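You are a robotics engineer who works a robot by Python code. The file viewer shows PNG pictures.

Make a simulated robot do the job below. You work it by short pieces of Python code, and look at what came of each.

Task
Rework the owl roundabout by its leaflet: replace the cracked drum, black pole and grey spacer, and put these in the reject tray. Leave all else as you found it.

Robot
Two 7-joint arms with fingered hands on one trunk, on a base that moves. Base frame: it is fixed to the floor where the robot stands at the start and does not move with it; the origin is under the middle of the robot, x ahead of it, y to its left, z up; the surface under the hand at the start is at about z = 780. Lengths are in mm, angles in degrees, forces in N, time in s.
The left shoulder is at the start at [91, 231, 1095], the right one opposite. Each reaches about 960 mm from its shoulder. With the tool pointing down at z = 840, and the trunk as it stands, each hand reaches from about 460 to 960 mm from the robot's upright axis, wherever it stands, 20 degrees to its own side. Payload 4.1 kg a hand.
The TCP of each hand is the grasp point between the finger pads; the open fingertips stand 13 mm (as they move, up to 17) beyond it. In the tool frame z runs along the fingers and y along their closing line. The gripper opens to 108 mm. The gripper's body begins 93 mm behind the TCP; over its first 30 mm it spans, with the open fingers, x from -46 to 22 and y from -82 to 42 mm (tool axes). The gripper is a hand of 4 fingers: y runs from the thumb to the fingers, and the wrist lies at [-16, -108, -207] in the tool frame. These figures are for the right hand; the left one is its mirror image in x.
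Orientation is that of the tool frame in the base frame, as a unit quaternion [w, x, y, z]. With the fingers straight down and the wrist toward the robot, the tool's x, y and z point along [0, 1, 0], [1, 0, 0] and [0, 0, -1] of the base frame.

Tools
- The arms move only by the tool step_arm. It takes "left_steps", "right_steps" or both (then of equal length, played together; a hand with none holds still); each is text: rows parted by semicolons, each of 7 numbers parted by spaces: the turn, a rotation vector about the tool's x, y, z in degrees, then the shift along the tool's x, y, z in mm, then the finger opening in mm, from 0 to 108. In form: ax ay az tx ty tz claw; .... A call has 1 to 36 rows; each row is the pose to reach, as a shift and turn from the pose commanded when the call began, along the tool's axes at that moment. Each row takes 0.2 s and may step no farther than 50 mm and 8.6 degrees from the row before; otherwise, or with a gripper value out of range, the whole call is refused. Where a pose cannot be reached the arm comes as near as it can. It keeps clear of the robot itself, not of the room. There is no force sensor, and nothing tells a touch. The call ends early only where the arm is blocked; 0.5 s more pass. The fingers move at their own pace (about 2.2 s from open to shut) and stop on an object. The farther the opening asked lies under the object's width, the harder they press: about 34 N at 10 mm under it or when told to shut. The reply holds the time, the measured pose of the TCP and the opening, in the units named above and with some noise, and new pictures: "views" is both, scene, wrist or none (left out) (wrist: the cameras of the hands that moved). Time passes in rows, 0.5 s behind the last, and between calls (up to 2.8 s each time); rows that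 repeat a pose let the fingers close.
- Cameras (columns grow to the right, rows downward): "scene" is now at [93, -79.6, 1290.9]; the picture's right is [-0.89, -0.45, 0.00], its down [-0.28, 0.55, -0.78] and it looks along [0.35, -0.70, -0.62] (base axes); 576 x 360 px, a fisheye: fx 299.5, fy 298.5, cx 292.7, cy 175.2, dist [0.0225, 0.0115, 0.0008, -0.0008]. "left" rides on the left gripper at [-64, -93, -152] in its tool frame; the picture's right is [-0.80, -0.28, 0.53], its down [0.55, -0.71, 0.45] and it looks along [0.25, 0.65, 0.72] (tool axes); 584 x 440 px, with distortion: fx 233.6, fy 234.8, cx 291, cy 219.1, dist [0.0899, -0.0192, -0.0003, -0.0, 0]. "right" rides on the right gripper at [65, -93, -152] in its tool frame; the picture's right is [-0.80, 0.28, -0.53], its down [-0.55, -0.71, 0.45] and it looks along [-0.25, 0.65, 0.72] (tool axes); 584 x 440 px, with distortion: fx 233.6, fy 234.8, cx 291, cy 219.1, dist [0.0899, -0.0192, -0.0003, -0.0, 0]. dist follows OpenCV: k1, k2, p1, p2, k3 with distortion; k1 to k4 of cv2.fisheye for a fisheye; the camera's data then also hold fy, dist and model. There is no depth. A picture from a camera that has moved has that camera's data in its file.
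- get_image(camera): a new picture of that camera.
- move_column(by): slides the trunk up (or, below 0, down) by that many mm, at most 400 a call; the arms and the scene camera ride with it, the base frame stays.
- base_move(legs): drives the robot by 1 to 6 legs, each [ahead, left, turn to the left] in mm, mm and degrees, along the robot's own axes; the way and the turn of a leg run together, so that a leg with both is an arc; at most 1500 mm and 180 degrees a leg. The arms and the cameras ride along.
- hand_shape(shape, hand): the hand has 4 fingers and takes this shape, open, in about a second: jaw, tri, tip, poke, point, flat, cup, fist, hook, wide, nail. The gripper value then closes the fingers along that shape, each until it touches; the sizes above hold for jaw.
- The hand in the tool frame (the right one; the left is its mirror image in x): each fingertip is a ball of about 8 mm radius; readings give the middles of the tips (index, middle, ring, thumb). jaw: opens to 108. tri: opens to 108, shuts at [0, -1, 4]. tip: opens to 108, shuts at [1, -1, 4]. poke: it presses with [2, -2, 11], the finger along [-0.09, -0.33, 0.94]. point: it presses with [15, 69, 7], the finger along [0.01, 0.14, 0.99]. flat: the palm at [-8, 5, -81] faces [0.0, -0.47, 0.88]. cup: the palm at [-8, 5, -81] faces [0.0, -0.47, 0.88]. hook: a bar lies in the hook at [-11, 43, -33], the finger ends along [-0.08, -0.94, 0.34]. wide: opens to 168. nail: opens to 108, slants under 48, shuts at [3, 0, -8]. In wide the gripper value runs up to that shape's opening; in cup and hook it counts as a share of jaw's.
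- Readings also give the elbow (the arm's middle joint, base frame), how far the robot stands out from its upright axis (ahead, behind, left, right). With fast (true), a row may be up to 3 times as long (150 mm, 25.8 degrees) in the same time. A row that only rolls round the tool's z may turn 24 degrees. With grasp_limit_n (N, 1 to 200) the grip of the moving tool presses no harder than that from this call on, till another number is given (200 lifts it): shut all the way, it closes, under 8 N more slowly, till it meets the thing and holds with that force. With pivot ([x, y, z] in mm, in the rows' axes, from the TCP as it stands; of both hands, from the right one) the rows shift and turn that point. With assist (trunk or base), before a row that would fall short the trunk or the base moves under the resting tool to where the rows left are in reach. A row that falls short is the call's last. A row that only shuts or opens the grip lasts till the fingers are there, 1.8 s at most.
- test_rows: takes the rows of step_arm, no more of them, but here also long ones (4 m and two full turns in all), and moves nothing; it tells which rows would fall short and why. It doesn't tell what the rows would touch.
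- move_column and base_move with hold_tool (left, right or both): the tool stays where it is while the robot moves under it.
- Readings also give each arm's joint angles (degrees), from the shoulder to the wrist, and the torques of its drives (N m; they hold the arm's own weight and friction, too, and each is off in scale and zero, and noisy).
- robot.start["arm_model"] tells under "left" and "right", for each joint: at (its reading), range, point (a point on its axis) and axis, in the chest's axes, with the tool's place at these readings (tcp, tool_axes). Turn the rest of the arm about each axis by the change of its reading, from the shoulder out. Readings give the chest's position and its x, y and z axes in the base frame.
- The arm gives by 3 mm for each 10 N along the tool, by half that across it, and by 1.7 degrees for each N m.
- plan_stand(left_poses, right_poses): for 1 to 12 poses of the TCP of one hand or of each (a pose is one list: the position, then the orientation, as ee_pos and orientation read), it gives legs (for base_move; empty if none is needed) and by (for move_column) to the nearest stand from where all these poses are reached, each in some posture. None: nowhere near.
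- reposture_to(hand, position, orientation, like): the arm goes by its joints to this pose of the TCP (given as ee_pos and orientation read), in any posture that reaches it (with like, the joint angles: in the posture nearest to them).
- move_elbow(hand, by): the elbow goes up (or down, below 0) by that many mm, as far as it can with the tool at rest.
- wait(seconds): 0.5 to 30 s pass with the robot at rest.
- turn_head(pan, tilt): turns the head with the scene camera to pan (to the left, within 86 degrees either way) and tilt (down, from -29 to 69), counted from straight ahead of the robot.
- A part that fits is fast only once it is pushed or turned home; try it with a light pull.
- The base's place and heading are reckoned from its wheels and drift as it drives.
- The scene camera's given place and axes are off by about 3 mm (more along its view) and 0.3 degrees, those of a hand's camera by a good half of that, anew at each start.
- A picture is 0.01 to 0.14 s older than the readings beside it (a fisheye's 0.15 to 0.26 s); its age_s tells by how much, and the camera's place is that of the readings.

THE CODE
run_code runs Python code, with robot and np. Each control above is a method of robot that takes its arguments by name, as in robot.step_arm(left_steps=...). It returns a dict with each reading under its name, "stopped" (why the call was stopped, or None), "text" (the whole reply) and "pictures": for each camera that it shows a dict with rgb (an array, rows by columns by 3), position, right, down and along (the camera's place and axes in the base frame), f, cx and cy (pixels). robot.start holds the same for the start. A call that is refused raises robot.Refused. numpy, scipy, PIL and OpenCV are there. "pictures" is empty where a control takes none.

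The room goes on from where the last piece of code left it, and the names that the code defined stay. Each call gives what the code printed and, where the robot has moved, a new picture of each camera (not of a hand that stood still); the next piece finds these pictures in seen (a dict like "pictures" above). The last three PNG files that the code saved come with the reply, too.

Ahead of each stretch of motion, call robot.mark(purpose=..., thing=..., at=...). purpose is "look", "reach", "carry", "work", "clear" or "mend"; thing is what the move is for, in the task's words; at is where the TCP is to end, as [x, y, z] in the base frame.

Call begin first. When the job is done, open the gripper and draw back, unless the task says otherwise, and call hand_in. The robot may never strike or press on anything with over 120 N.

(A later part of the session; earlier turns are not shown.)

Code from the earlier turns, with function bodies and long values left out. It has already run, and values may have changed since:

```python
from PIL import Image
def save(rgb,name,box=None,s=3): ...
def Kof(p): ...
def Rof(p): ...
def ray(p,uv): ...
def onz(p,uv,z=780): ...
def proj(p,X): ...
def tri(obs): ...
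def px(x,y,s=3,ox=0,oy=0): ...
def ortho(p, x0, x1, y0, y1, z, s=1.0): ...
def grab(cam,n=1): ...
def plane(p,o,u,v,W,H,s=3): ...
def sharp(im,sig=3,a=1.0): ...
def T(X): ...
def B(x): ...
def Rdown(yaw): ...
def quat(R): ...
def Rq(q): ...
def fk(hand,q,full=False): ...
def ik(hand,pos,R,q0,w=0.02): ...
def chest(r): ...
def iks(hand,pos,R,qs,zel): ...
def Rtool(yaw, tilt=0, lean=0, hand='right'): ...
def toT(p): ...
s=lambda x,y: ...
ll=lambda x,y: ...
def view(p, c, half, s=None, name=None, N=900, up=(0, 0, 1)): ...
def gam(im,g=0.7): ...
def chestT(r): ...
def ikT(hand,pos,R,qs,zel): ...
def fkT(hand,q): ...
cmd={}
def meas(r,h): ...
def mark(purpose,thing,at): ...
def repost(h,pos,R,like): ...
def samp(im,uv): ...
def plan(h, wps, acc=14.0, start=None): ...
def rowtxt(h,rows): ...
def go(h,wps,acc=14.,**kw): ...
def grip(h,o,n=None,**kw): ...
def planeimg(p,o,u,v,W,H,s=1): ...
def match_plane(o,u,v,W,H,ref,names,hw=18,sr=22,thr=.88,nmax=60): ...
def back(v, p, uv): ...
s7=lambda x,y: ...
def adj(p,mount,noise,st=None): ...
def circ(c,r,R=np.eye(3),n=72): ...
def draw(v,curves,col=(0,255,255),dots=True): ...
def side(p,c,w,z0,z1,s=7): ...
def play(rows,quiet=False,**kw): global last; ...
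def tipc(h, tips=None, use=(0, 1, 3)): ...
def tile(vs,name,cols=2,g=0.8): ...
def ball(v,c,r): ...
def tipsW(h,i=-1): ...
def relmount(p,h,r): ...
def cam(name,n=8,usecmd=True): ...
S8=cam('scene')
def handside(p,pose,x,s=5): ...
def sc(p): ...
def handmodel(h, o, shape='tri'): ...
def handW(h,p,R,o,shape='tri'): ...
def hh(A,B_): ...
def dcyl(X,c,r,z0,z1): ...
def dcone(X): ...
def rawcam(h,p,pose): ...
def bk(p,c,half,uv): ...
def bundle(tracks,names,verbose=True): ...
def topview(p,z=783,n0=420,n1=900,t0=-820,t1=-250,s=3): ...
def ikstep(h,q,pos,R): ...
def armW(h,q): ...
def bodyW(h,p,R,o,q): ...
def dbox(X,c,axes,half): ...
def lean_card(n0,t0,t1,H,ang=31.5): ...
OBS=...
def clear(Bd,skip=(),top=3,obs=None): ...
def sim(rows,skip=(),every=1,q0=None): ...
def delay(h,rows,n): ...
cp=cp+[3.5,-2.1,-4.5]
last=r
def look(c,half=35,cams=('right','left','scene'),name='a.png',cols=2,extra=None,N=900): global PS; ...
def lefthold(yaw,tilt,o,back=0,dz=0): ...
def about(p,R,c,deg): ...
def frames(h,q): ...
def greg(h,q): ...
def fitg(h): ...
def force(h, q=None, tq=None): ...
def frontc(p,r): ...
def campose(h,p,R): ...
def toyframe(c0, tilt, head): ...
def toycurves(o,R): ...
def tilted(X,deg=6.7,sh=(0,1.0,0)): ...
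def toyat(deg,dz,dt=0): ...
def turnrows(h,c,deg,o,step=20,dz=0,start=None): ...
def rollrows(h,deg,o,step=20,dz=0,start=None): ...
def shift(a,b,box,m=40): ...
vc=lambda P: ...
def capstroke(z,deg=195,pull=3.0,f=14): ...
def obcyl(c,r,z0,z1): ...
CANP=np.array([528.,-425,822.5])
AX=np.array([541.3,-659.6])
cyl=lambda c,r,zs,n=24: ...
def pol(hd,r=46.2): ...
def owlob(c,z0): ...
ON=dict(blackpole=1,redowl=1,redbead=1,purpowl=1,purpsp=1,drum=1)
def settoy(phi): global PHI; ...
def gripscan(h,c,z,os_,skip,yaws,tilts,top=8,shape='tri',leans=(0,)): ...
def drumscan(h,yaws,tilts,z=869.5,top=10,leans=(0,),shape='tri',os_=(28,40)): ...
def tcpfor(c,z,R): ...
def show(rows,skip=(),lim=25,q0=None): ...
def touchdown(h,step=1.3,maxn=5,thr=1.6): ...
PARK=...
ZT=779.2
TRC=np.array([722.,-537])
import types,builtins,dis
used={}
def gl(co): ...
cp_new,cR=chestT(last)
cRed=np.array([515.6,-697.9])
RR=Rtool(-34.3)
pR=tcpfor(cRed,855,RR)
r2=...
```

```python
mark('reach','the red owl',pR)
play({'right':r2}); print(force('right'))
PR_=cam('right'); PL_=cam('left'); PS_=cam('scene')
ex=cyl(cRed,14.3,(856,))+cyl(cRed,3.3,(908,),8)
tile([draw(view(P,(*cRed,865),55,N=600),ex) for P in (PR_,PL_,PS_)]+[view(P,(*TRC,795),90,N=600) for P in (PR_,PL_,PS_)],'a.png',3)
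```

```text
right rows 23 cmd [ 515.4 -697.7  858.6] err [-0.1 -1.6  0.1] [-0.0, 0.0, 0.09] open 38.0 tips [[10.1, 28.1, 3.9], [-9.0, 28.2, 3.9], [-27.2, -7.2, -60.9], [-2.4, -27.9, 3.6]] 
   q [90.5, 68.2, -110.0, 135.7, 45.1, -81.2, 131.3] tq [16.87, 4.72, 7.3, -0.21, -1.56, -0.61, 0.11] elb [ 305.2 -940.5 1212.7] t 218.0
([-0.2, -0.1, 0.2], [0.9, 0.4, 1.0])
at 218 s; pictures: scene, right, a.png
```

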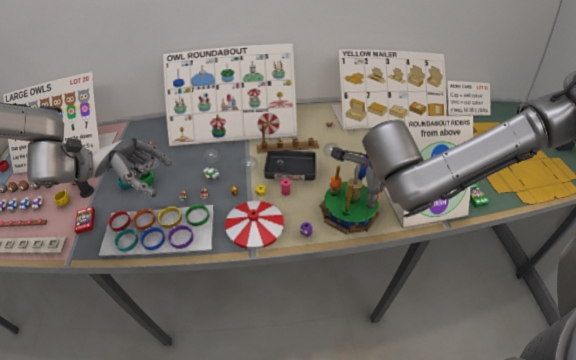

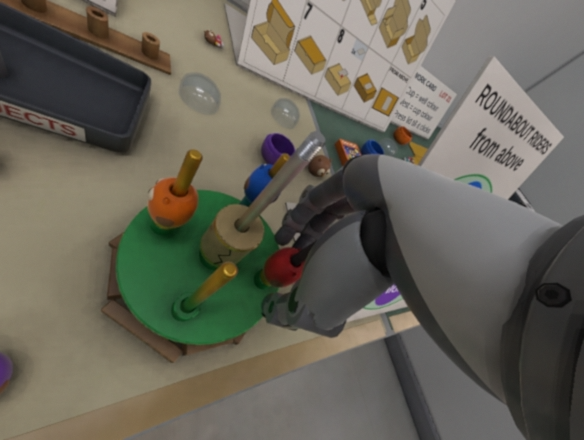

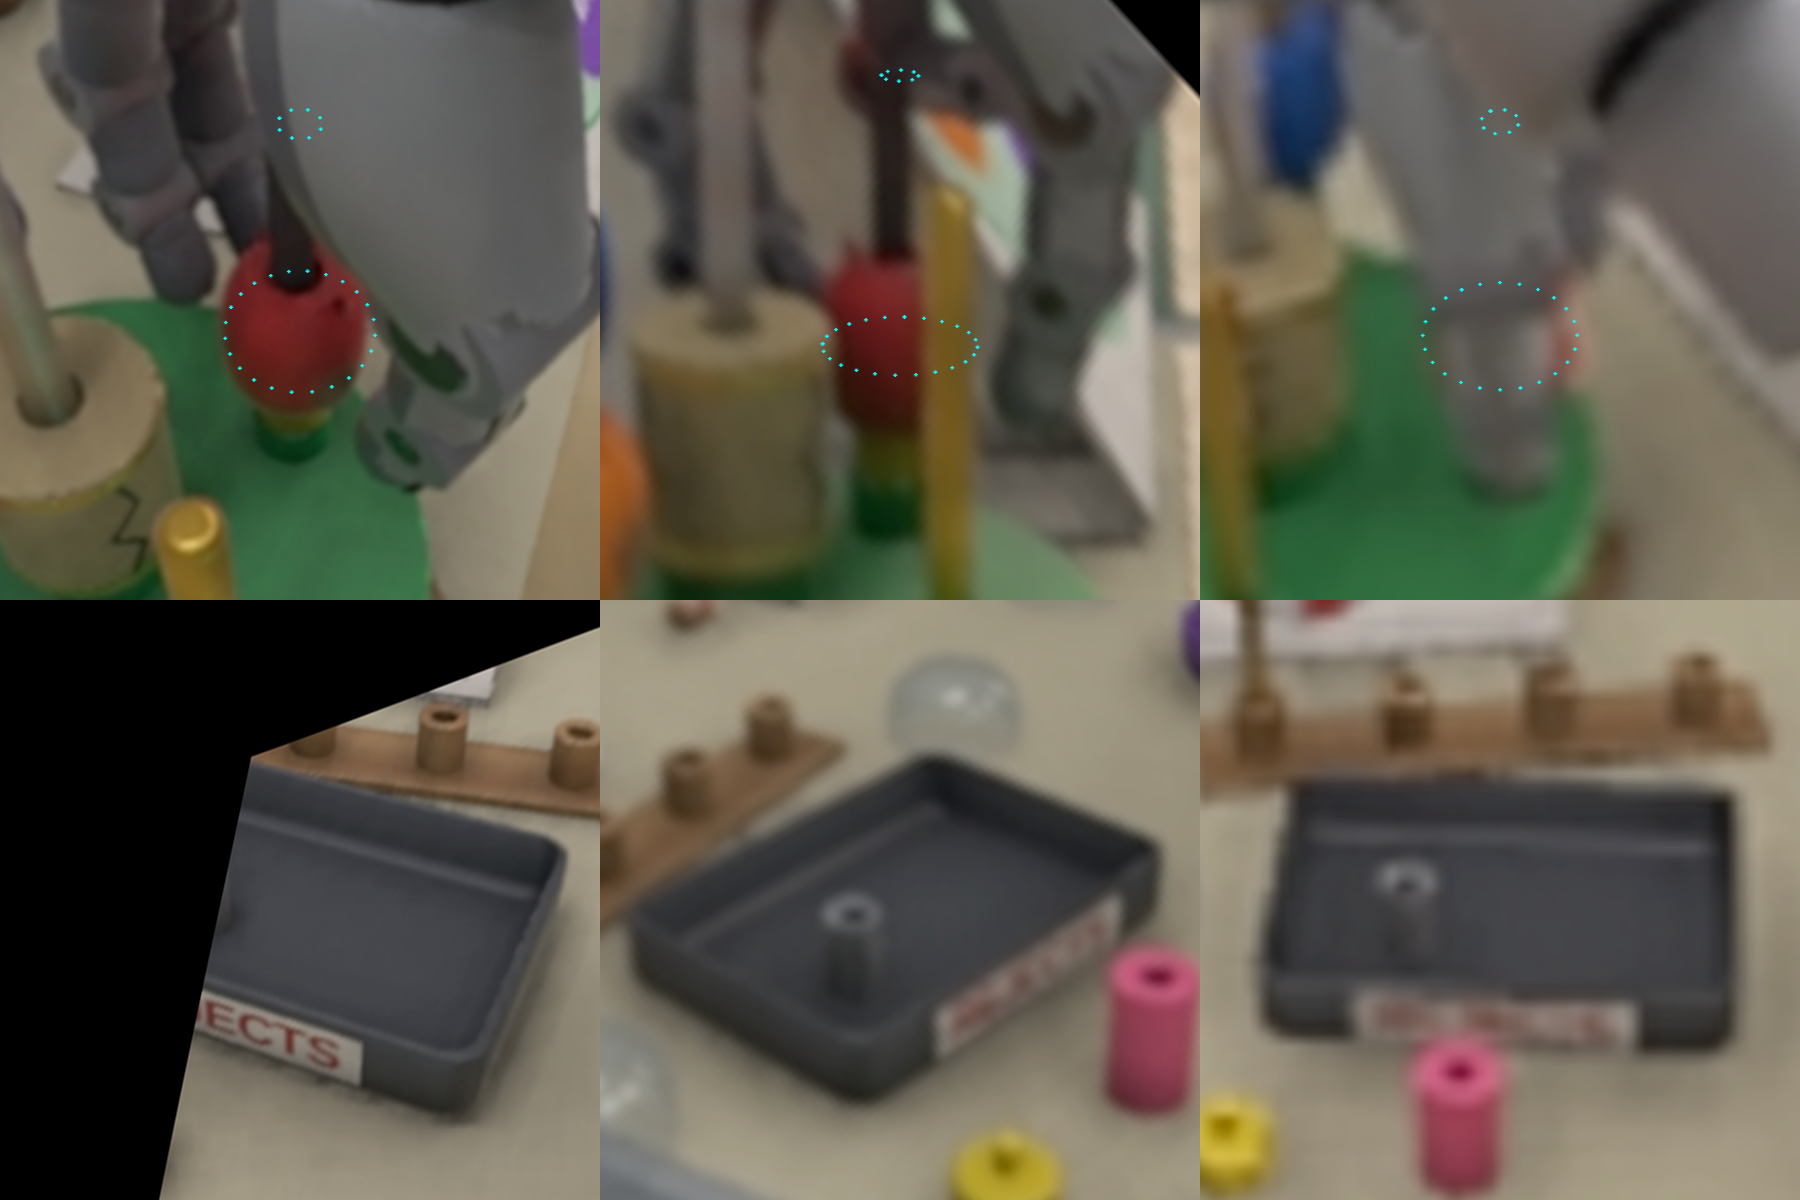

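```python
grip('right',0,6); print(tipc('right'),force('right'))
p0,R0c=cmd['right']
arc=turnrows('right',AX,36,0,step=4.5,dz=14)
pe,Re=arc[-1][:2]
ROP=np.array([563.,-543]); pk=tcpfor(ROP,ZT+15,Re)
up=plan('right',[dict(p=pe+[0,0,135],v=22,b=35),dict(p=(550,-620,1005),v=40,b=50),dict(p=(*pk[:2],960),v=45,b=50),dict(p=pk+[0,0,10],v=30,b=2),dict(p=pk+[0,0,0.5],v=6)],start=(pe,Re))
print(len(arc),len(up),pe)
ON['redowl']=0; settoy(271.7)
q_=show({'right':arc},skip=[k for k in OBS if k.startswith('t_')])
q_=show({'right':up+[(pk,Re,40)]},q0=q_)
print([np.round(r[0]).tolist() for r in up])
```

```text
right rows 1 cmd [ 515.4 -697.7  858.6] err [-0.3 -1.7  0.1] [-0.0, 0.0, 0.09] open 22.4 tips [[9.7, 18.5, 3.9], [-10.1, 18.7, 4.0], [-27.4, -7.2, -65.1], [-0.7, -19.3, 2.8]] 
   q [90.5, 68.3, -110.0, 135.7, 45.1, -81.2, 131.3] tq [17.3, 4.48, 7.52, -0.6, -1.52, -0.65, 0.06] elb [ 305.2 -940.5 1212.7] t 219.5
(array([ 0.6, -0.8]), np.float64(12.244749919655199), np.float64(-3.5666666666666664)) ([-0.0, 0.1, -0.1], [0.9, 0.4, 1.0])
9 19 [ 542.7 -705.7  872.6]
rows 9 arm-arm (342.2, 'indextip', 'camera', 0)
  right [('axle', 17.9, 'palm', 0), ('card', 21.5, 'palm', 7), ] q [  91.3   77.9 -112.4  131.    36.8  -51.5   95.4] elb [ 258.1 -979.9 1222.7]
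rows 20 arm-arm (226.5, 'thumbtip', 'camera', 19)
  right [('t_pole_red', 1.5, 'thumbtip', 0), ('table', 6.6, 'thumbtip', 19), ('sleeve', 8.6, 'index', 19), ('p_purple', 9.0, 'thumb', 19), ('t_pole_orange', 14.4, 'palm', 19), ('t_drum', 14.7, 'indextip', 0), ('t_owl_blue', 21.5, 'index', 0), ('t_deck', 22.3, 'ring', 19), ('t_owl_orange', 22.9, 'ring', 17), ('card', 23.0, 'palm', 0), ('axle', 23.3, 'palm', 0), ] q [  88.6   49.9 -111.9  121.3   33.2  -61.8  113.2] elb [ 382.7 -853.  1168.5]
[[543.0, -706.0, 880.0], [543.0, -706.0, 899.0], [543.0, -706.0, 921.0], [543.0, -706.0, 943.0], [543.0, -706.0, 965.0], [543.0, -704.0, 986.0], [544.0, -692.0, 1002.0], [546.0, -673.0, 1007.0], [548.0, -645.0, 1005.0], [553.0, -606.0, 995.0], [558.0, -574.0, 978.0], [561.0, -553.0, 953.0], [563.0, -544.0, 922.0], [563.0, -543.0, 891.0], [563.0, -543.0, 861.0], [563.0, -543.0, 831.0], [563.0, -543.0, 811.0], [563.0, -543.0, 803.0], [563.0, -543.0, 798.0]]
at 220 s; pictures: scene, right
```

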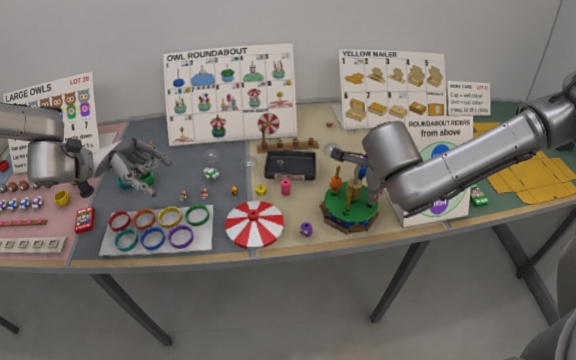

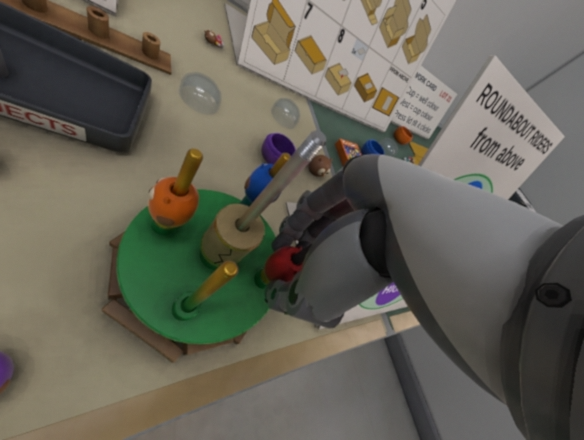

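```python
def spotscan(z,o,r,ns,ts,yaws,top=6):
    out=[]
    for n_ in ns:
        for t_ in ts:
            for yaw in yaws:
                R=Rtool(yaw); p=tcpfor((n_,t_),z,R)
                w=min([clear(handW('right',p+[0,0,dz],R,o),('table',),1)[0] for dz in (0,40,80)]+[clear((np.array([[n_,t_,z-8,r]]),np.array(['part'])),('table',),1)[0]])
                out.append((w[0],n_,t_,yaw,w[1],w[2]))
    return sorted(out,reverse=True)[:top]
print(spotscan(ZT+15,40,15,range(545,626,8),range(-575,-505,7),(-25,-10,2,15,30)))
```

```text
[(20.7, 593, -554, -25, 't_pole_orange', 'palm'), (19.8, 585, -547, -25, 'sleeve', 'index'), (19.8, 577, -547, -25, 't_deck', 'ring'), (18.7, 593, -547, -25, 'sleeve', 'indextip'), (18.6, 601, -554, -25, 'tray', 'index'), (17.4, 601, -561, -25, 'tray', 'index')]
at 220 s; pictures: none, as the robot has not moved
```

```python
ROP=np.array([575.,-545]); Rk=Rtool(-22); pk=tcpfor(ROP,ZT+15,Rk)
up=plan('right',[dict(p=pe+[0,0,135],v=22,b=35),dict(p=(553,-620,1005),R=Rtool(-8),v=40,b=50),dict(p=(*pk[:2],960),R=Rk,v=45,b=50),dict(p=pk+[0,0,10],v=30,b=2),dict(p=pk+[0,0,-0.3],v=6)],start=(pe,Re))
show({'right':up+[(pk,Rk,40)]},q0=q_ if False else None,skip=('t_pole_red','table'))
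mark('work','the deck: turn it back by the red owl',pe)
play({'right':arc}); print(force('right'))
mark('carry','the red owl',pk)
play({'right':up}); print(tipc('right'),force('right'))
PR_=cam('right'); PL_=cam('left'); PS_=cam('scene')
tile([draw(view(P,(*ROP,798),45,N=600),cyl(ROP,8.5,(ZT,))) for P in (PR_,PL_,PS_)]+[view(P,(*AX,870),80,N=600) for P in (PR_,PL_,PS_)],'a.png',3)
```

```text
rows 21 arm-arm (186.6, 'thumbtip', 'camera', 19)
  right [('t_drum', 14.7, 'indextip', 0), ('sleeve', 17.6, 'index', 20), ('t_pole_orange', 21.0, 'palm', 19), ('t_deck', 21.2, 'ring', 19), ('t_owl_blue', 21.4, 'index', 0), ('card', 22.9, 'palm', 0), ('axle', 23.1, 'palm', 0), ('p_purple', 23.2, 'thumb', 20), ('t_owl_orange', 24.7, 'ring', 16), ] q [  93.4   42.8 -113.7  118.1   46.1  -73.3  132.6] elb [ 403.  -803.3 1184.4]
right rows 9 cmd [ 542.7 -705.7  872.6] err [ 0.  -0.4  0. ] [0.23, 0.11, -0.0] open 20.7 tips [[10.4, 19.3, 4.4], [-10.1, 18.7, 4.0], [-27.1, -3.3, -70.7], [-0.7, -19.3, 2.8]] 
   q [91.9, 77.9, -113.6, 130.9, 36.1, -50.8, 96.0] tq [16.02, 4.1, 8.0, -1.18, -1.4, -0.16, 0.08] elb [ 251.8 -980.  1228. ] t 222.6
([-0.8, -0.2, 0.6], [1.1, 0.4, 1.1])
right rows 20 cmd [ 574.7 -544.9  797.5] err [-0.1 -0.2 -0.7] [-0.15, 0.18, -0.05] open 21.6 tips [[9.9, 17.8, 5.5], [-10.1, 18.7, 4.0], [-27.1, -3.3, -70.7], [-0.7, -19.3, 2.8]] 
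   q [93.2, 42.6, -114.2, 117.8, 45.8, -73.0, 132.7] tq [21.29, 5.57, 7.84, -1.68, -1.46, -0.64, 0.04] elb [ 396.7 -801.5 1190.2] t 227.1
(array([ 0.4, -1.1]), np.float64(12.117841672080598), np.float64(-4.099999999999999)) ([-0.8, -0.2, 0.6], [0.9, 0.3, 1.0])
at 227 s; pictures: scene, right, a.png
```

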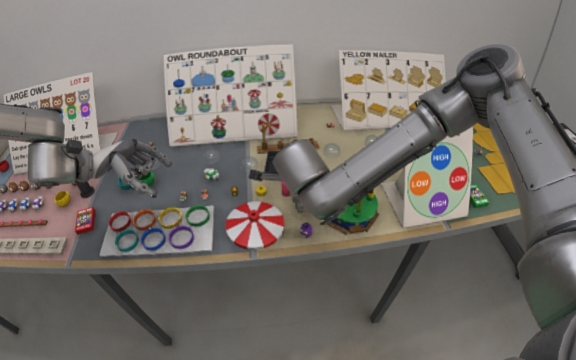

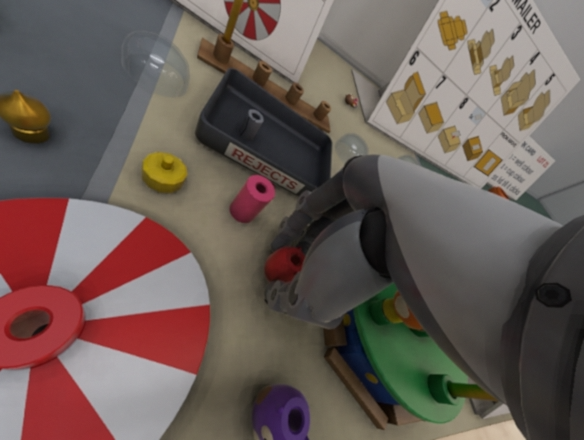

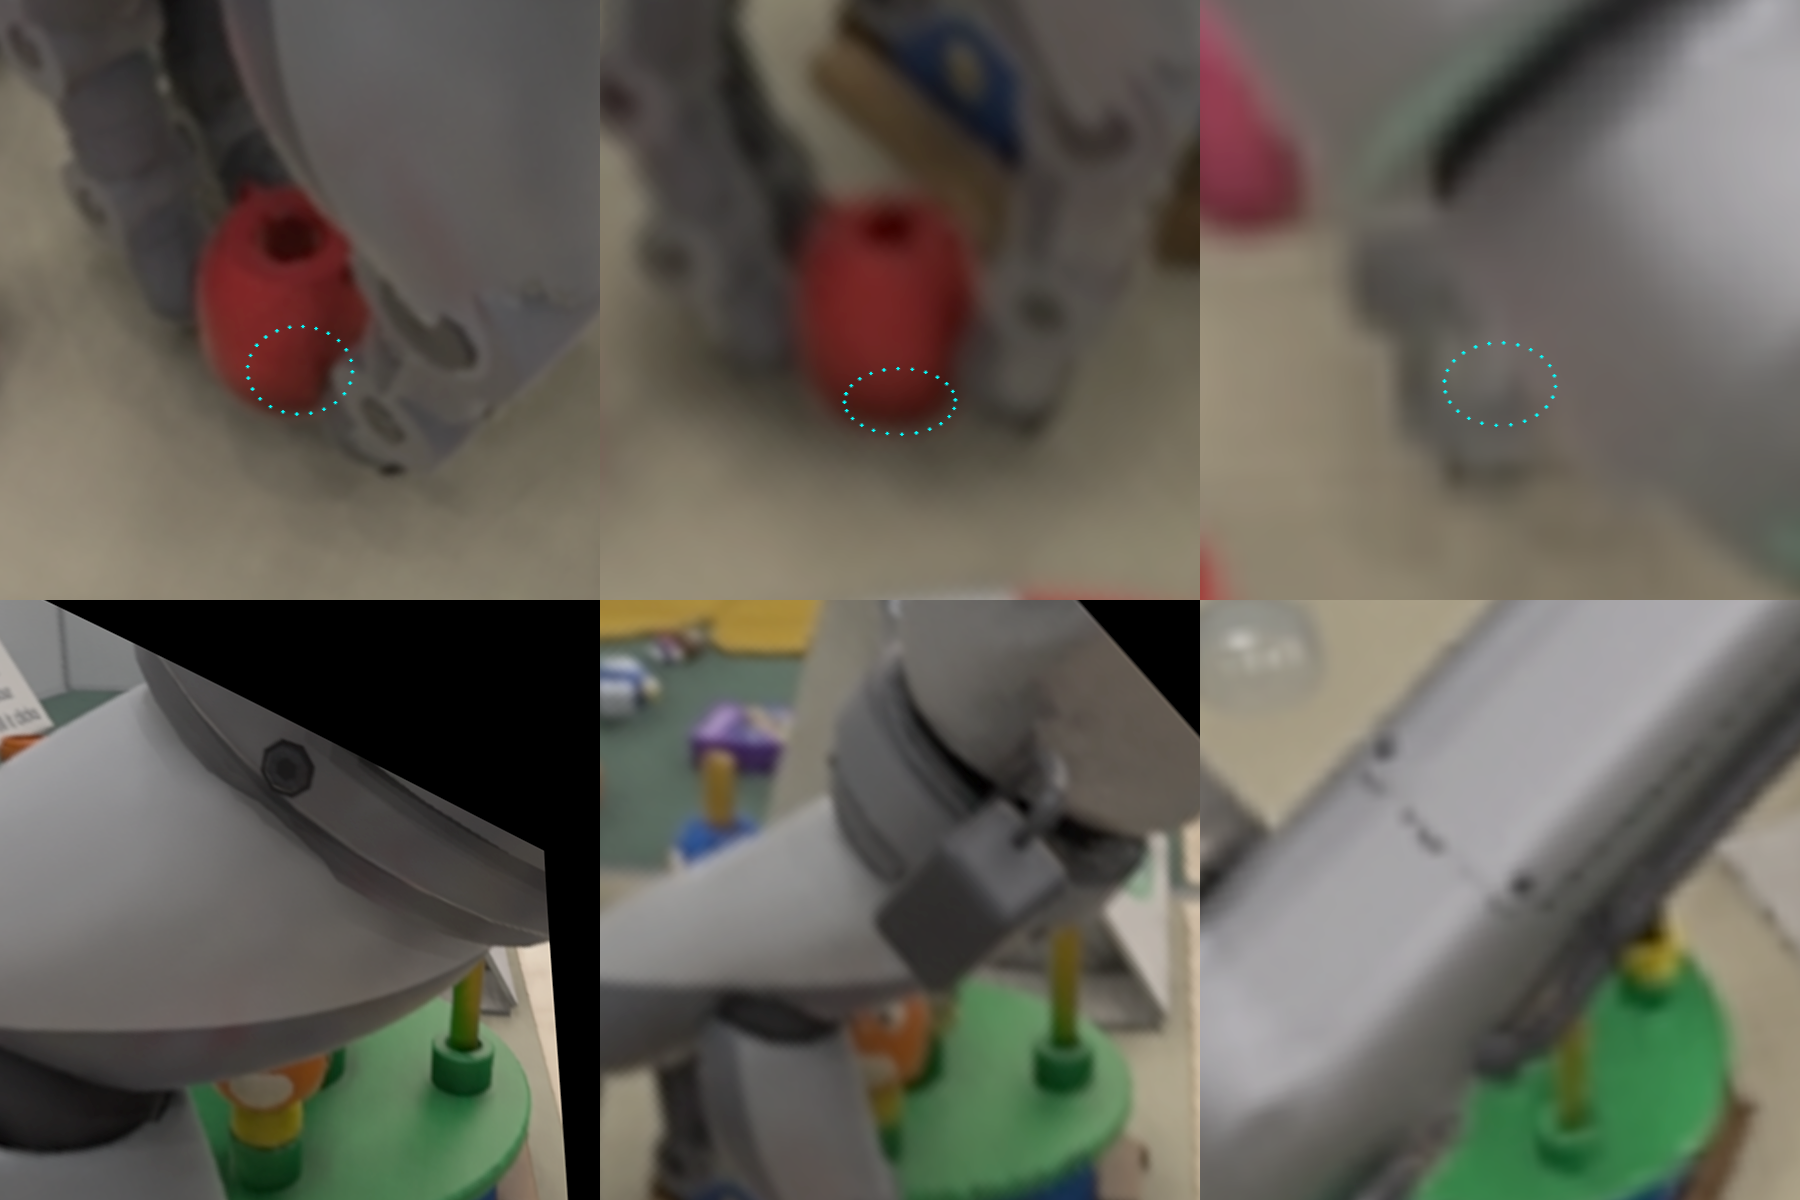

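```python
touchdown('right',maxn=3,thr=2.0)
PARK['red']=(cmd['right'][0].copy(),cmd['right'][1].copy()); OBS['p_red']=owlob(ROP+[1.2,-1],ZT)
def hd(X): d_=np.array(X[:2])-AX; return round(float(np.hypot(*d_)),1),round(float(np.degrees(np.arctan2(d_[1],d_[0]))%360),1)
vr=view(PR_,(*AX,870),80,N=600); vl=view(PL_,(*AX,870),80,N=600); vs_=view(PS_,(*AX,870),80,N=600)
X,res=tri([(vr,(462,446)),(vl,(463,448)),(vs_,(368,535))]); print(X,hd(X),res)
v8=view(sc(S8),(*AX,850),80); Image.fromarray(gam(draw(v8,cyl(pol(182),8,(820,830,856),16)+cyl(pol(92),8,(820,830,840),16)+cyl(pol(272),8,(820,830,840),16))['rgb'],.8)).save('a.png')
print(spotscan(ZT+9,28,9,range(505,661,8),range(-620,-505,7),(-25,-10,2,15,30),top=8))
```

```text
z 796.2 Fz 0.4
z 794.9 Fz 3.6
[ 495.2 -658.5  828. ] (46.1, 178.6) [[2.2, 5.2], [4.6, 3.7], [0.7, -11.4]]
[(9.4, 657, -620, -25, 't_pole_blue', 'palm'), (9.1, 513, -515, -25, 'p_purple', 'ring'), (8.7, 505, -515, -25, 'p_purple', 'ring'), (8.0, 521, -515, -25, 'canopy', 'thumbtip'), (7.1, 505, -508, -25, 'canopy', 'indextip'), (6.8, 561, -515, 30, 'sleeve', 'middle'), (6.6, 561, -508, 2, 'sleeve', 'middle'), (5.9, 561, -522, 30, 'p_red', 'middletip')]
at 228 s; pictures: scene, a.png
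```

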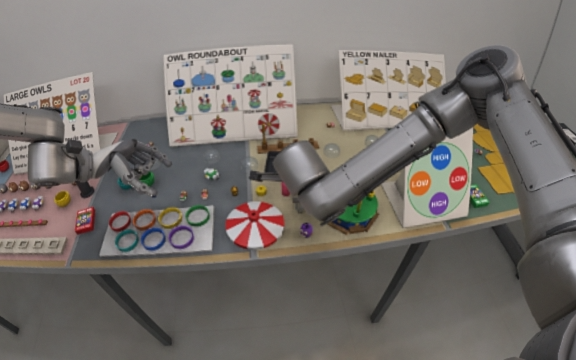

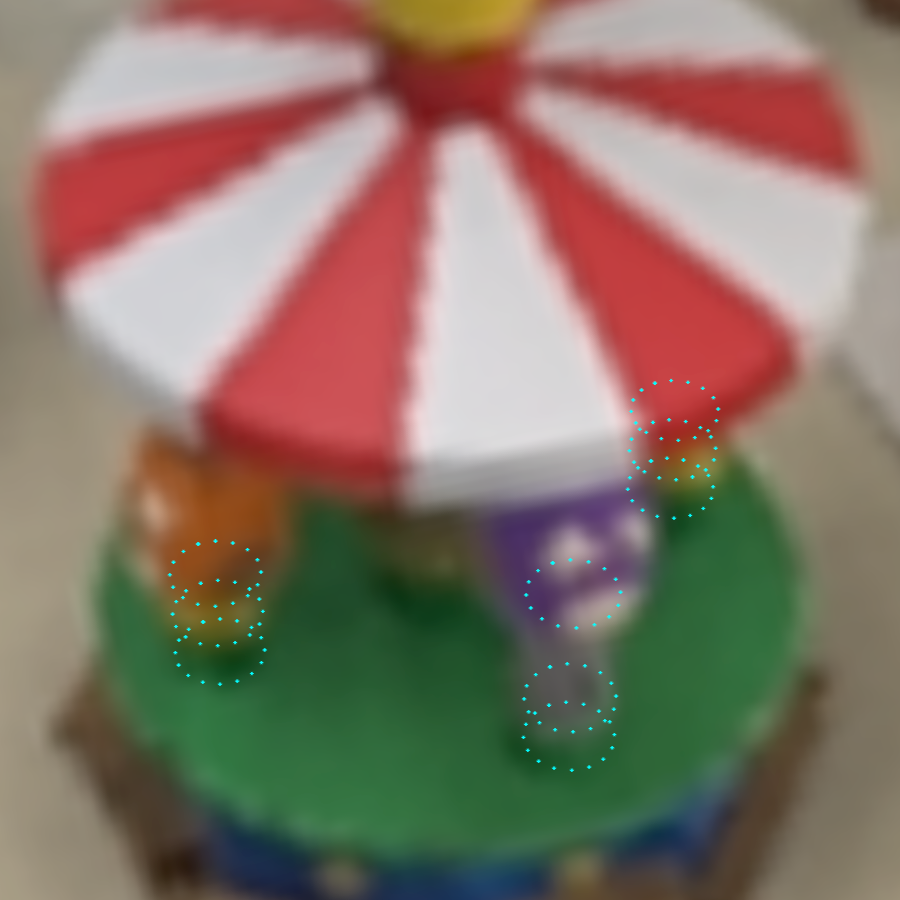

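```python
settoy(269.3)
mark('clear','the red owl',cmd['right'][0]+[0,0,60])
grip('right',40,quiet=True)
cB=pol(269.3); RB=Rtool(-1); pB=tcpfor(cB,837.5,RB)
r2=plan('right',[dict(p=cmd['right'][0]+[0,2,195],v=45,b=60),dict(p=(548,-650,1002),R=Rtool(-6),v=45,b=50,o=30),dict(p=(*pB[:2],985),R=RB,v=45,b=30),dict(p=(*pB[:2],915),v=30,b=10),dict(p=pB,v=18)])
q_=show({'right':r2},skip=('table',))
mark('reach','the yellow bead on the black pole',pB)
play({'right':r2}); print(force('right'))
PR_=cam('right'); PL_=cam('left'); PS_=cam('scene')
ex=cyl(cB,8,(830,841),16)+cyl(cB,3.3,(908,),8)
ex2=cyl(CANP,12.7,(822,))
tile([draw(view(P,(*cB,845),40,N=600),ex) for P in (PR_,PL_,PS_)]+[draw(view(P,(*CANP[:2],815),40,N=600),ex2) for P in (PR_,PL_,PS_)],'a.png',3)
```

```text
rows 20 arm-arm (187.0, 'indextip', 'camera', 0)
  right [('p_red', 5.7, 'middletip', 0), ('t_sp_red', 6.4, 'thumbtip', 19), ('t_sock_red', 8.4, 'thumbtip', 19), ('t_deck', 8.6, 'thumbtip', 19), ('t_pole_red', 10.9, 'thumbtip', 15), ('t_owl_blue', 12.0, 'index', 18), ('sleeve', 17.5, 'index', 0), ('card', 17.8, 'palm', 19), ('axle', 17.9, 'palm', 18), ('t_drum', 18.8, 'indextip', 17), ('t_pole_orange', 20.5, 'palm', 0), ('t_sp_blue', 21.5, 'index', 19), ('t_hub', 22.3, 'indextip', 19), ('t_pole_blue', 23.0, 'index', 17), ('t_owl_orange', 24.1, 'ring', 0), ('p_purple', 24.3, 'thumb', 0), ('t_pole_purple', 24.8, 'thumb', 19), ] q [  88.1   75.4 -113.9  129.8   31.3  -52.9  101.6] elb [ 270.3 -975.6 1206.2]
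right rows 20 cmd [ 540.4 -705.8  841.1] err [-0.5 -0.9  0. ] [-0.18, 0.15, 0.09] open 30.3 tips [[8.4, 22.3, 4.1], [-10.3, 23.2, 4.0], [-27.6, -7.2, -59.4], [-1.5, -22.7, 3.4]] 
   q [87.7, 75.5, -114.2, 129.7, 30.7, -52.7, 101.6] tq [16.1, 5.03, 8.05, -0.98, -1.4, -0.2, 0.06] elb [ 264.8 -978.3 1209.2] t 234.5
([-1.4, -0.3, 1.1], [1.1, 0.4, 1.1])
at 234 s; pictures: scene, right, a.png
```

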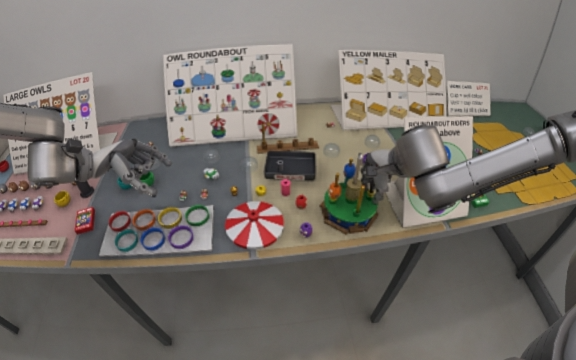

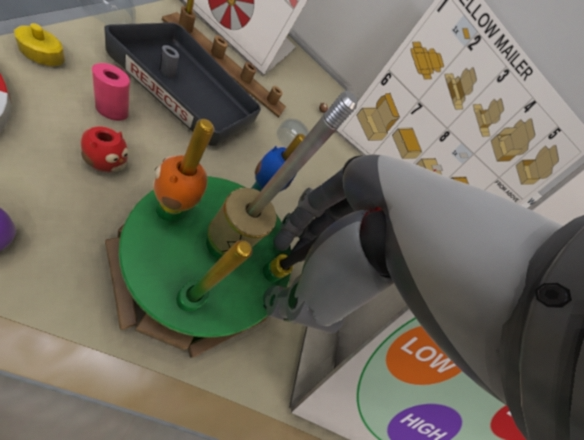

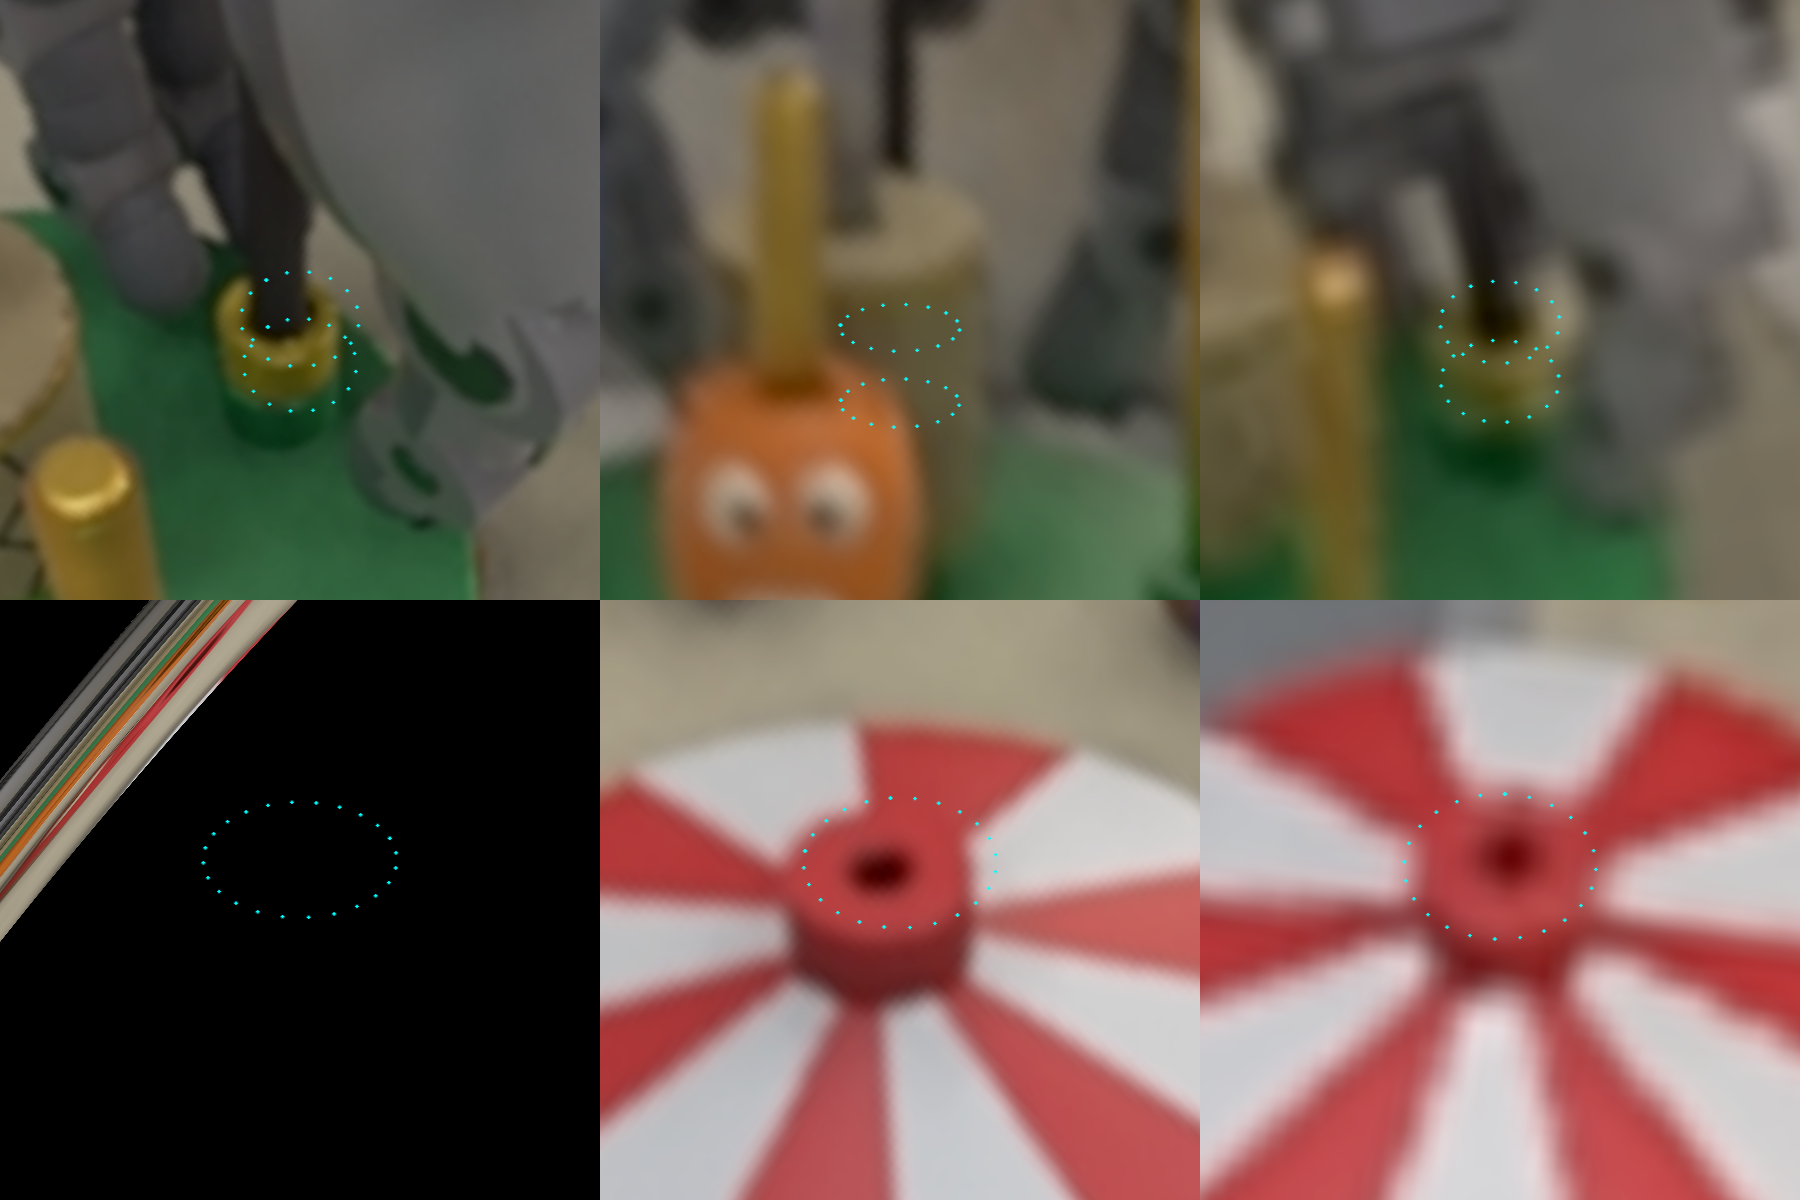

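```python
X,res=tri([(view(PL_,(*CANP[:2],815),40,N=600),(281,274)),(view(PS_,(*CANP[:2],815),40,N=600),(308,264))]); print(X,res)
HUB=np.array([529.8,-425.6]); G3=(PR_,PL_,PS_)
pB=pB+[0.8,0.9,0]
play({'right':[(pB,RB,30),(pB,RB,0)]},grasp_limit_n=4); print(tipc('right'),force('right'))
ON['redbead']=0; settoy(269.8)
pk=tcpfor(HUB,821.8+7.5,RB)
mark('carry','the yellow bead',pk)
up=plan('right',[dict(p=pB+[0,0,160],v=22,b=40),dict(p=(538,-560,1002),v=45,b=70),dict(p=(*pk[:2],940),v=45,b=60),dict(p=pk+[0,0,12],v=30,b=2),dict(p=pk+[0,0,2.5],v=6)])
q_=show({'right':up},skip=('table',))
play({'right':up}); print(tipc('right'),force('right'))
PR_=cam('right'); PL_=cam('left'); PS_=cam('scene')
ex2=cyl(HUB,12.7,(822,))+cyl(HUB,8,(835,),16)
tile([draw(view(P,(*HUB,828),35,N=600),ex2) for P in (PR_,PL_,PS_)]+[view(P,(*AX,870),80,N=600) for P in (PR_,PL_,PS_)],'a.png',3)
```

```text
[ 530.8 -425.9  818.7] [[-1.2, -1.6], [-0.9, 1.8]]
right rows 2 cmd [ 541.2 -704.9  841.1] err [-1.1 -1.8  0. ] [-0.02, 0.16, 0.09] open 5.9 tips [[9.3, 10.7, 5.3], [-8.4, 9.2, 4.6], [-27.1, -7.2, -65.4], [-0.6, -13.6, 2.8]] 
   q [87.7, 75.3, -114.1, 129.5, 30.8, -52.6, 101.6] tq [16.48, 4.86, 7.5, -0.66, -1.2, -0.22, 0.01] elb [ 265.2 -976.8 1205.7] t 236.4
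(array([-0.2,  1.3]), np.float64(5.523762078529087), np.float64(-4.233333333333333)) ([0.2, 0.1, 0.7], [1.1, 0.4, 1.1])
rows 21 arm-arm (136.7, 'thumbtip', 'camera', 20)
  right [('canopy', -0.6, 'thumbtip', 20), ('t_pole_red', 1.4, 'thumbtip', 0), ('t_sock_red', 7.0, 'thumbtip', 0), ('t_owl_blue', 14.0, 'index', 0), ('t_drum', 14.2, 'indextip', 0), ('t_deck', 15.3, 'thumbtip', 0), ('axle', 17.1, 'palm', 0), ('card', 18.8, 'palm', 0), ('t_hub', 18.9, 'indextip', 0), ('t_pole_blue', 24.3, 'index', 0), ('t_pole_purple', 24.7, 'thumb', 0), ] q [  98.9   34.5 -110.1  121.5   45.6  -70.5  124.5] elb [ 416.5 -739.8 1207.3]
right rows 21 cmd [ 529.5 -425.6  835.4] err [0.2 1.1 1.4] [-0.09, 0.07, 0.09] open 6.1 tips [[10.0, 9.2, 4.3], [-8.4, 9.2, 4.6], [-27.8, -5.5, -66.2], [-0.6, -13.6, 2.8]] 
   q [98.6, 34.7, -110.0, 121.8, 45.3, -70.7, 124.4] tq [19.32, 4.88, 7.19, -1.3, -1.24, -0.43, 0.07] elb [ 412.5 -741.7 1210.4] t 240.9
(array([-0.4,  0.8]), np.float64(5.287119385000141), np.float64(-3.9)) ([-0.6, -0.7, 3.1], [0.9, 0.5, 1.0])
at 241 s; pictures: scene, right, a.png
```

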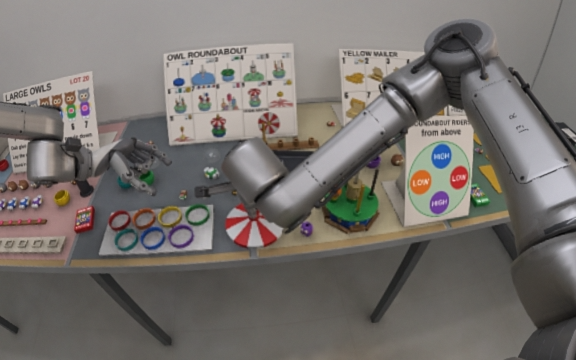

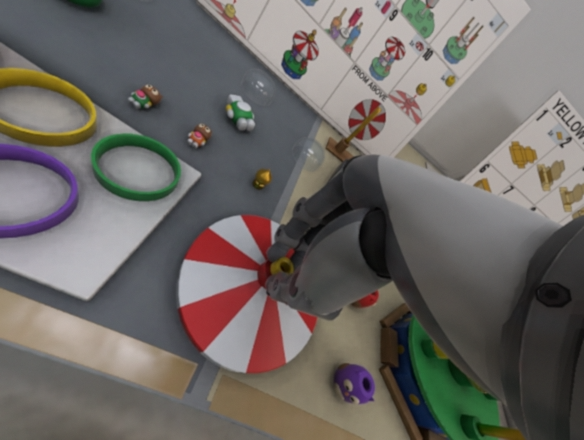

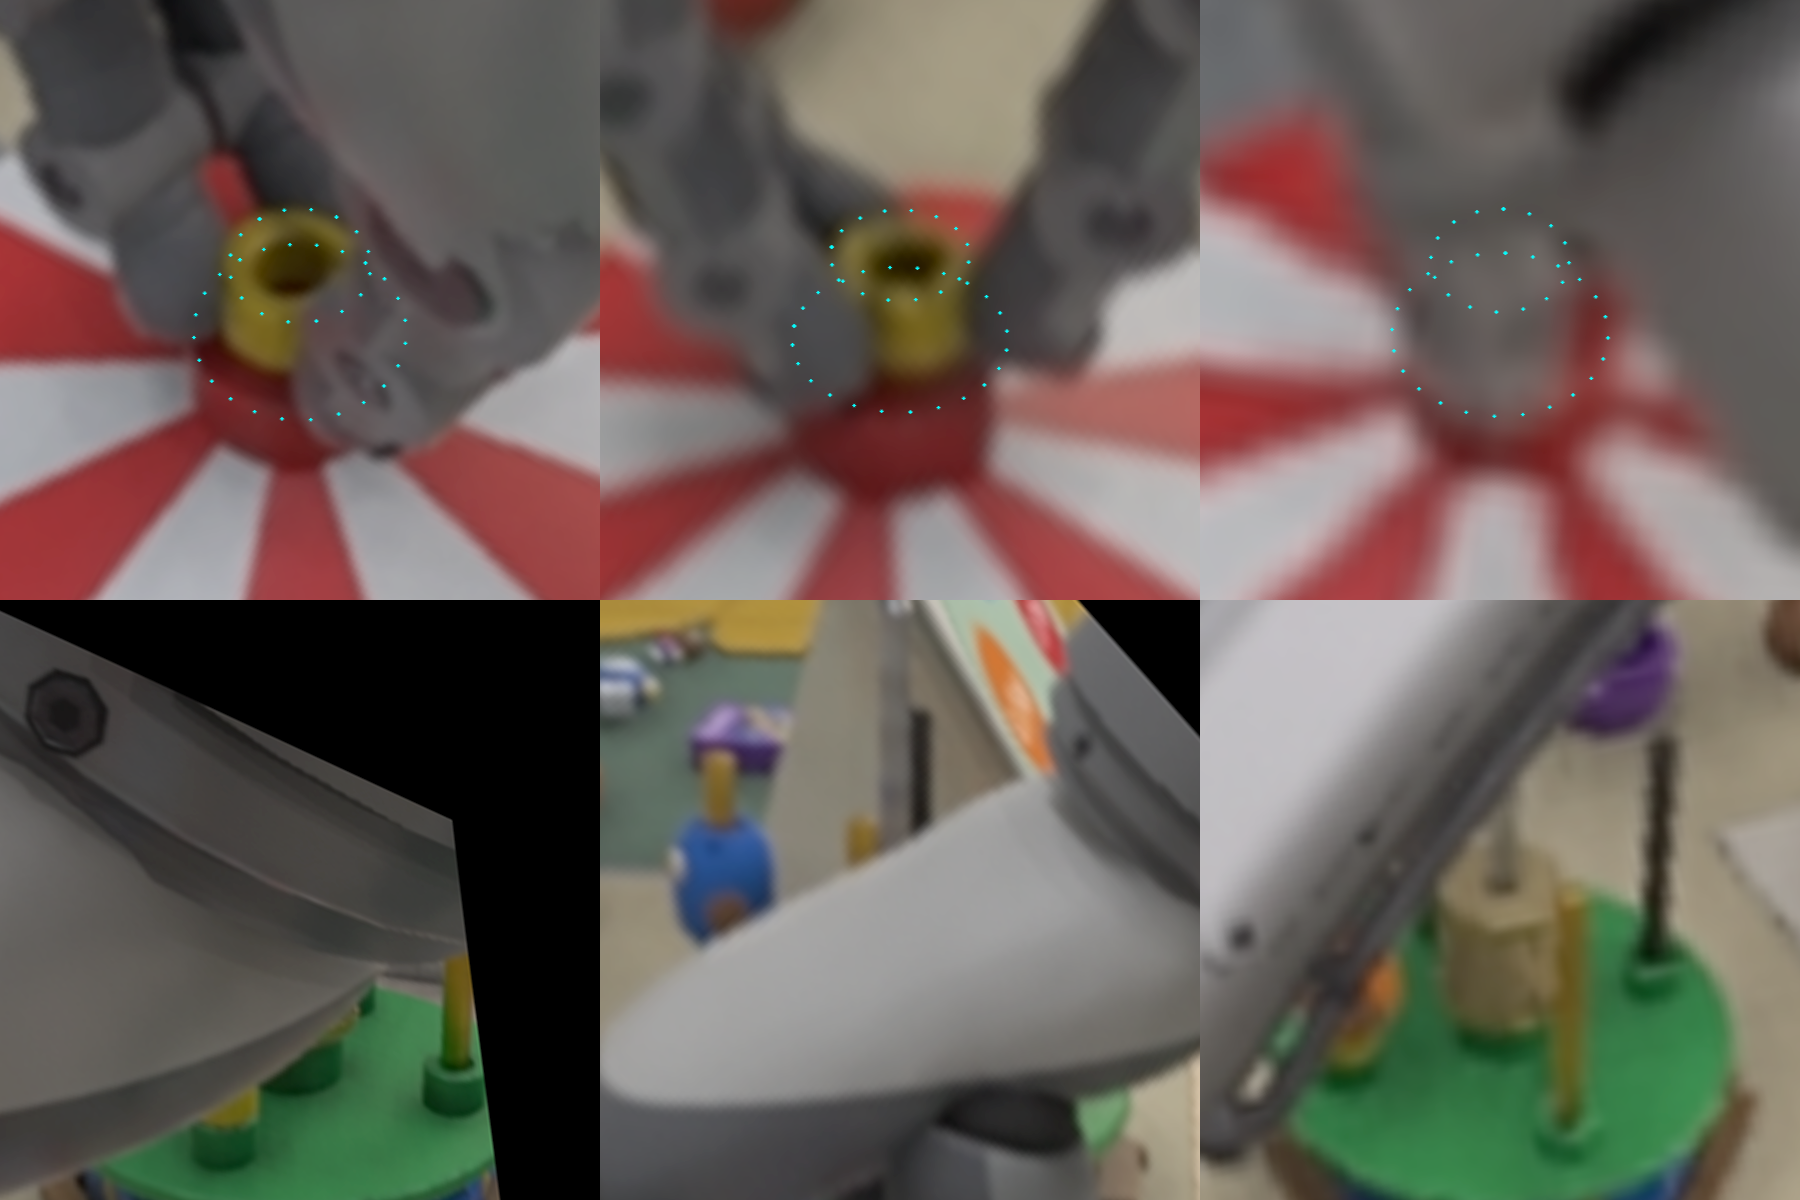

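```python
play({'right':[(cmd['right'][0]+[0.3,0,-1.5],RB,0),(cmd['right'][0]+[0.5,0,-2.6],RB,0)]}); print(tipc('right'),force('right'))
PR_=cam('right'); PL_=cam('left')
tile([draw(view(P,(*HUB,828),30,N=600),ex2) for P in (PR_,PL_)],'a.png',2)
```

```text
right rows 2 cmd [ 530.  -425.6  832.8] err [0.4 0.5 2.2] [0.02, -0.16, 0.09] open 6.3 tips [[9.8, 8.7, 3.3], [-8.9, 7.5, 3.7], [-26.4, -5.8, -67.4], [-0.6, -13.6, 2.8]] 
   q [98.4, 34.6, -110.0, 121.4, 45.0, -70.6, 124.3] tq [17.28, 4.46, 5.57, -0.91, -0.49, -0.16, 0.04] elb [ 412.4 -739.5 1206.7] t 241.8
(array([-0.8,  1. ]), np.float64(4.9215966936559905), np.float64(-3.266666666666667)) ([-0.2, -0.3, 7.5], [0.9, 0.5, 1.0])
at 242 s; pictures: scene, a.png
```

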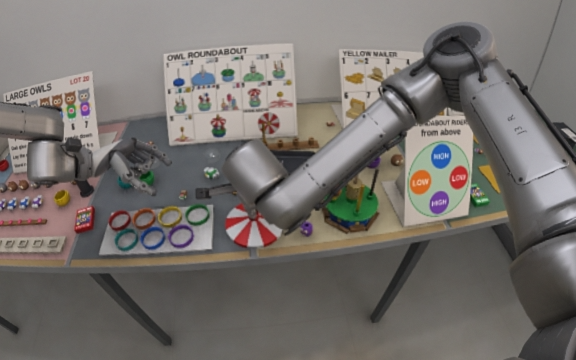

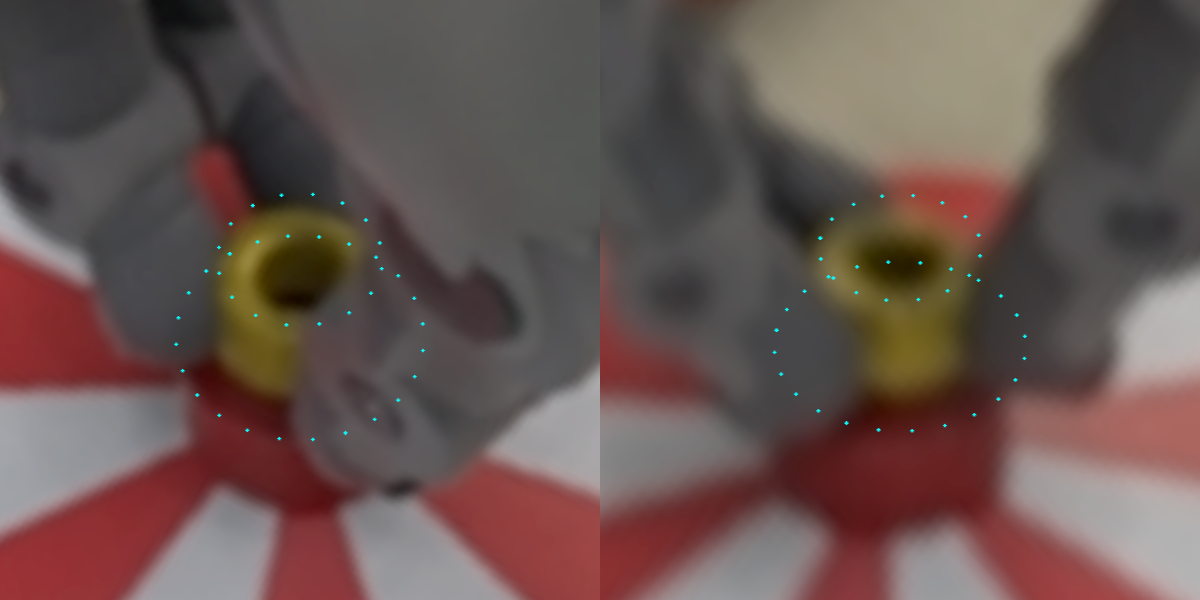

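```python
pk=cmd['right'][0]+[0,0,2.2]
mark('clear','the yellow bead',pk+[0,0,60])
play({'right':[(pk,RB,0),(pk,RB,28)]},quiet=True); print(force('right'))
PARK['bead']=(pk.copy(),RB.copy()); OBS['p_bead']=obcyl(HUB,8,820,834)
# the pole's top from the last free view
X,res=tri([(view(G3[2],(*cB,845),40,N=600),(297,320)),(view(G3[0],(*cB,845),40,N=600),(279,320))]); print('bead top was',X,res)
cB=np.array([541.2,-705.8]); RK=Rtool(-1); pK=tcpfor(cB,898,RK)
r2=plan('right',[dict(p=pk+[0,0,160],v=45,b=70),dict(p=(538,-640,1002),v=48,b=50,o=24),dict(p=(*pK[:2],985),R=RK,v=45,b=30),dict(p=(*pK[:2],930),v=28,b=10),dict(p=pK,v=14)])
q_=show({'right':r2},skip=('table',))
mark('reach','the black pole',pK)
play({'right':r2}); print(force('right'))
PR_=cam('right'); PL_=cam('left'); PS_=cam('scene')
ex=cyl(cB,8,(830,),16)+cyl(cB,3.3,(908,),8)
tile([draw(view(P,(*cB,880),55,N=600),ex) for P in (PR_,PL_,PS_)]+[draw(view(P,(*HUB,825),35,N=600),ex2) for P in (PL_,PS_)],'a.png',3)
```

```text
([-0.5, -0.1, 0.2], [0.9, 0.5, 1.0])
bead top was [ 542.6 -705.1  839.6] [[-8.8, 2.4], [8.4, -3.1]]
rows 18 arm-arm (139.1, 'thumbtip', 'camera', 0)
  right [('p_bead', 5.7, 'thumbtip', 0), ('canopy', 7.4, 'thumbtip', 0), ('t_pole_red', 7.8, 'thumbtip', 16), ('axle', 23.0, 'indextip', 11), ] q [  96.    79.  -112.7  132.9   41.8  -54.2   95.7] elb [ 251.7 -978.3 1241.5]
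right rows 18 cmd [ 540.9 -705.8  901.6] err [ 0.7 -0.6 -0.6] [0.0, 0.0, 0.09] open 24.6 tips [[9.4, 20.1, 3.6], [-9.4, 19.0, 4.0], [-26.8, -7.1, -60.2], [-1.6, -19.9, 3.0]] 
   q [95.2, 79.1, -112.3, 132.7, 41.3, -54.2, 95.4] tq [15.31, 4.02, 8.06, -1.89, -1.48, -0.06, 0.04] elb [ 246.  -979.  1243.2] t 248.0
([-1.4, -0.3, 1.2], [1.0, 0.3, 1.0])
at 248 s; pictures: scene, right, a.png
```

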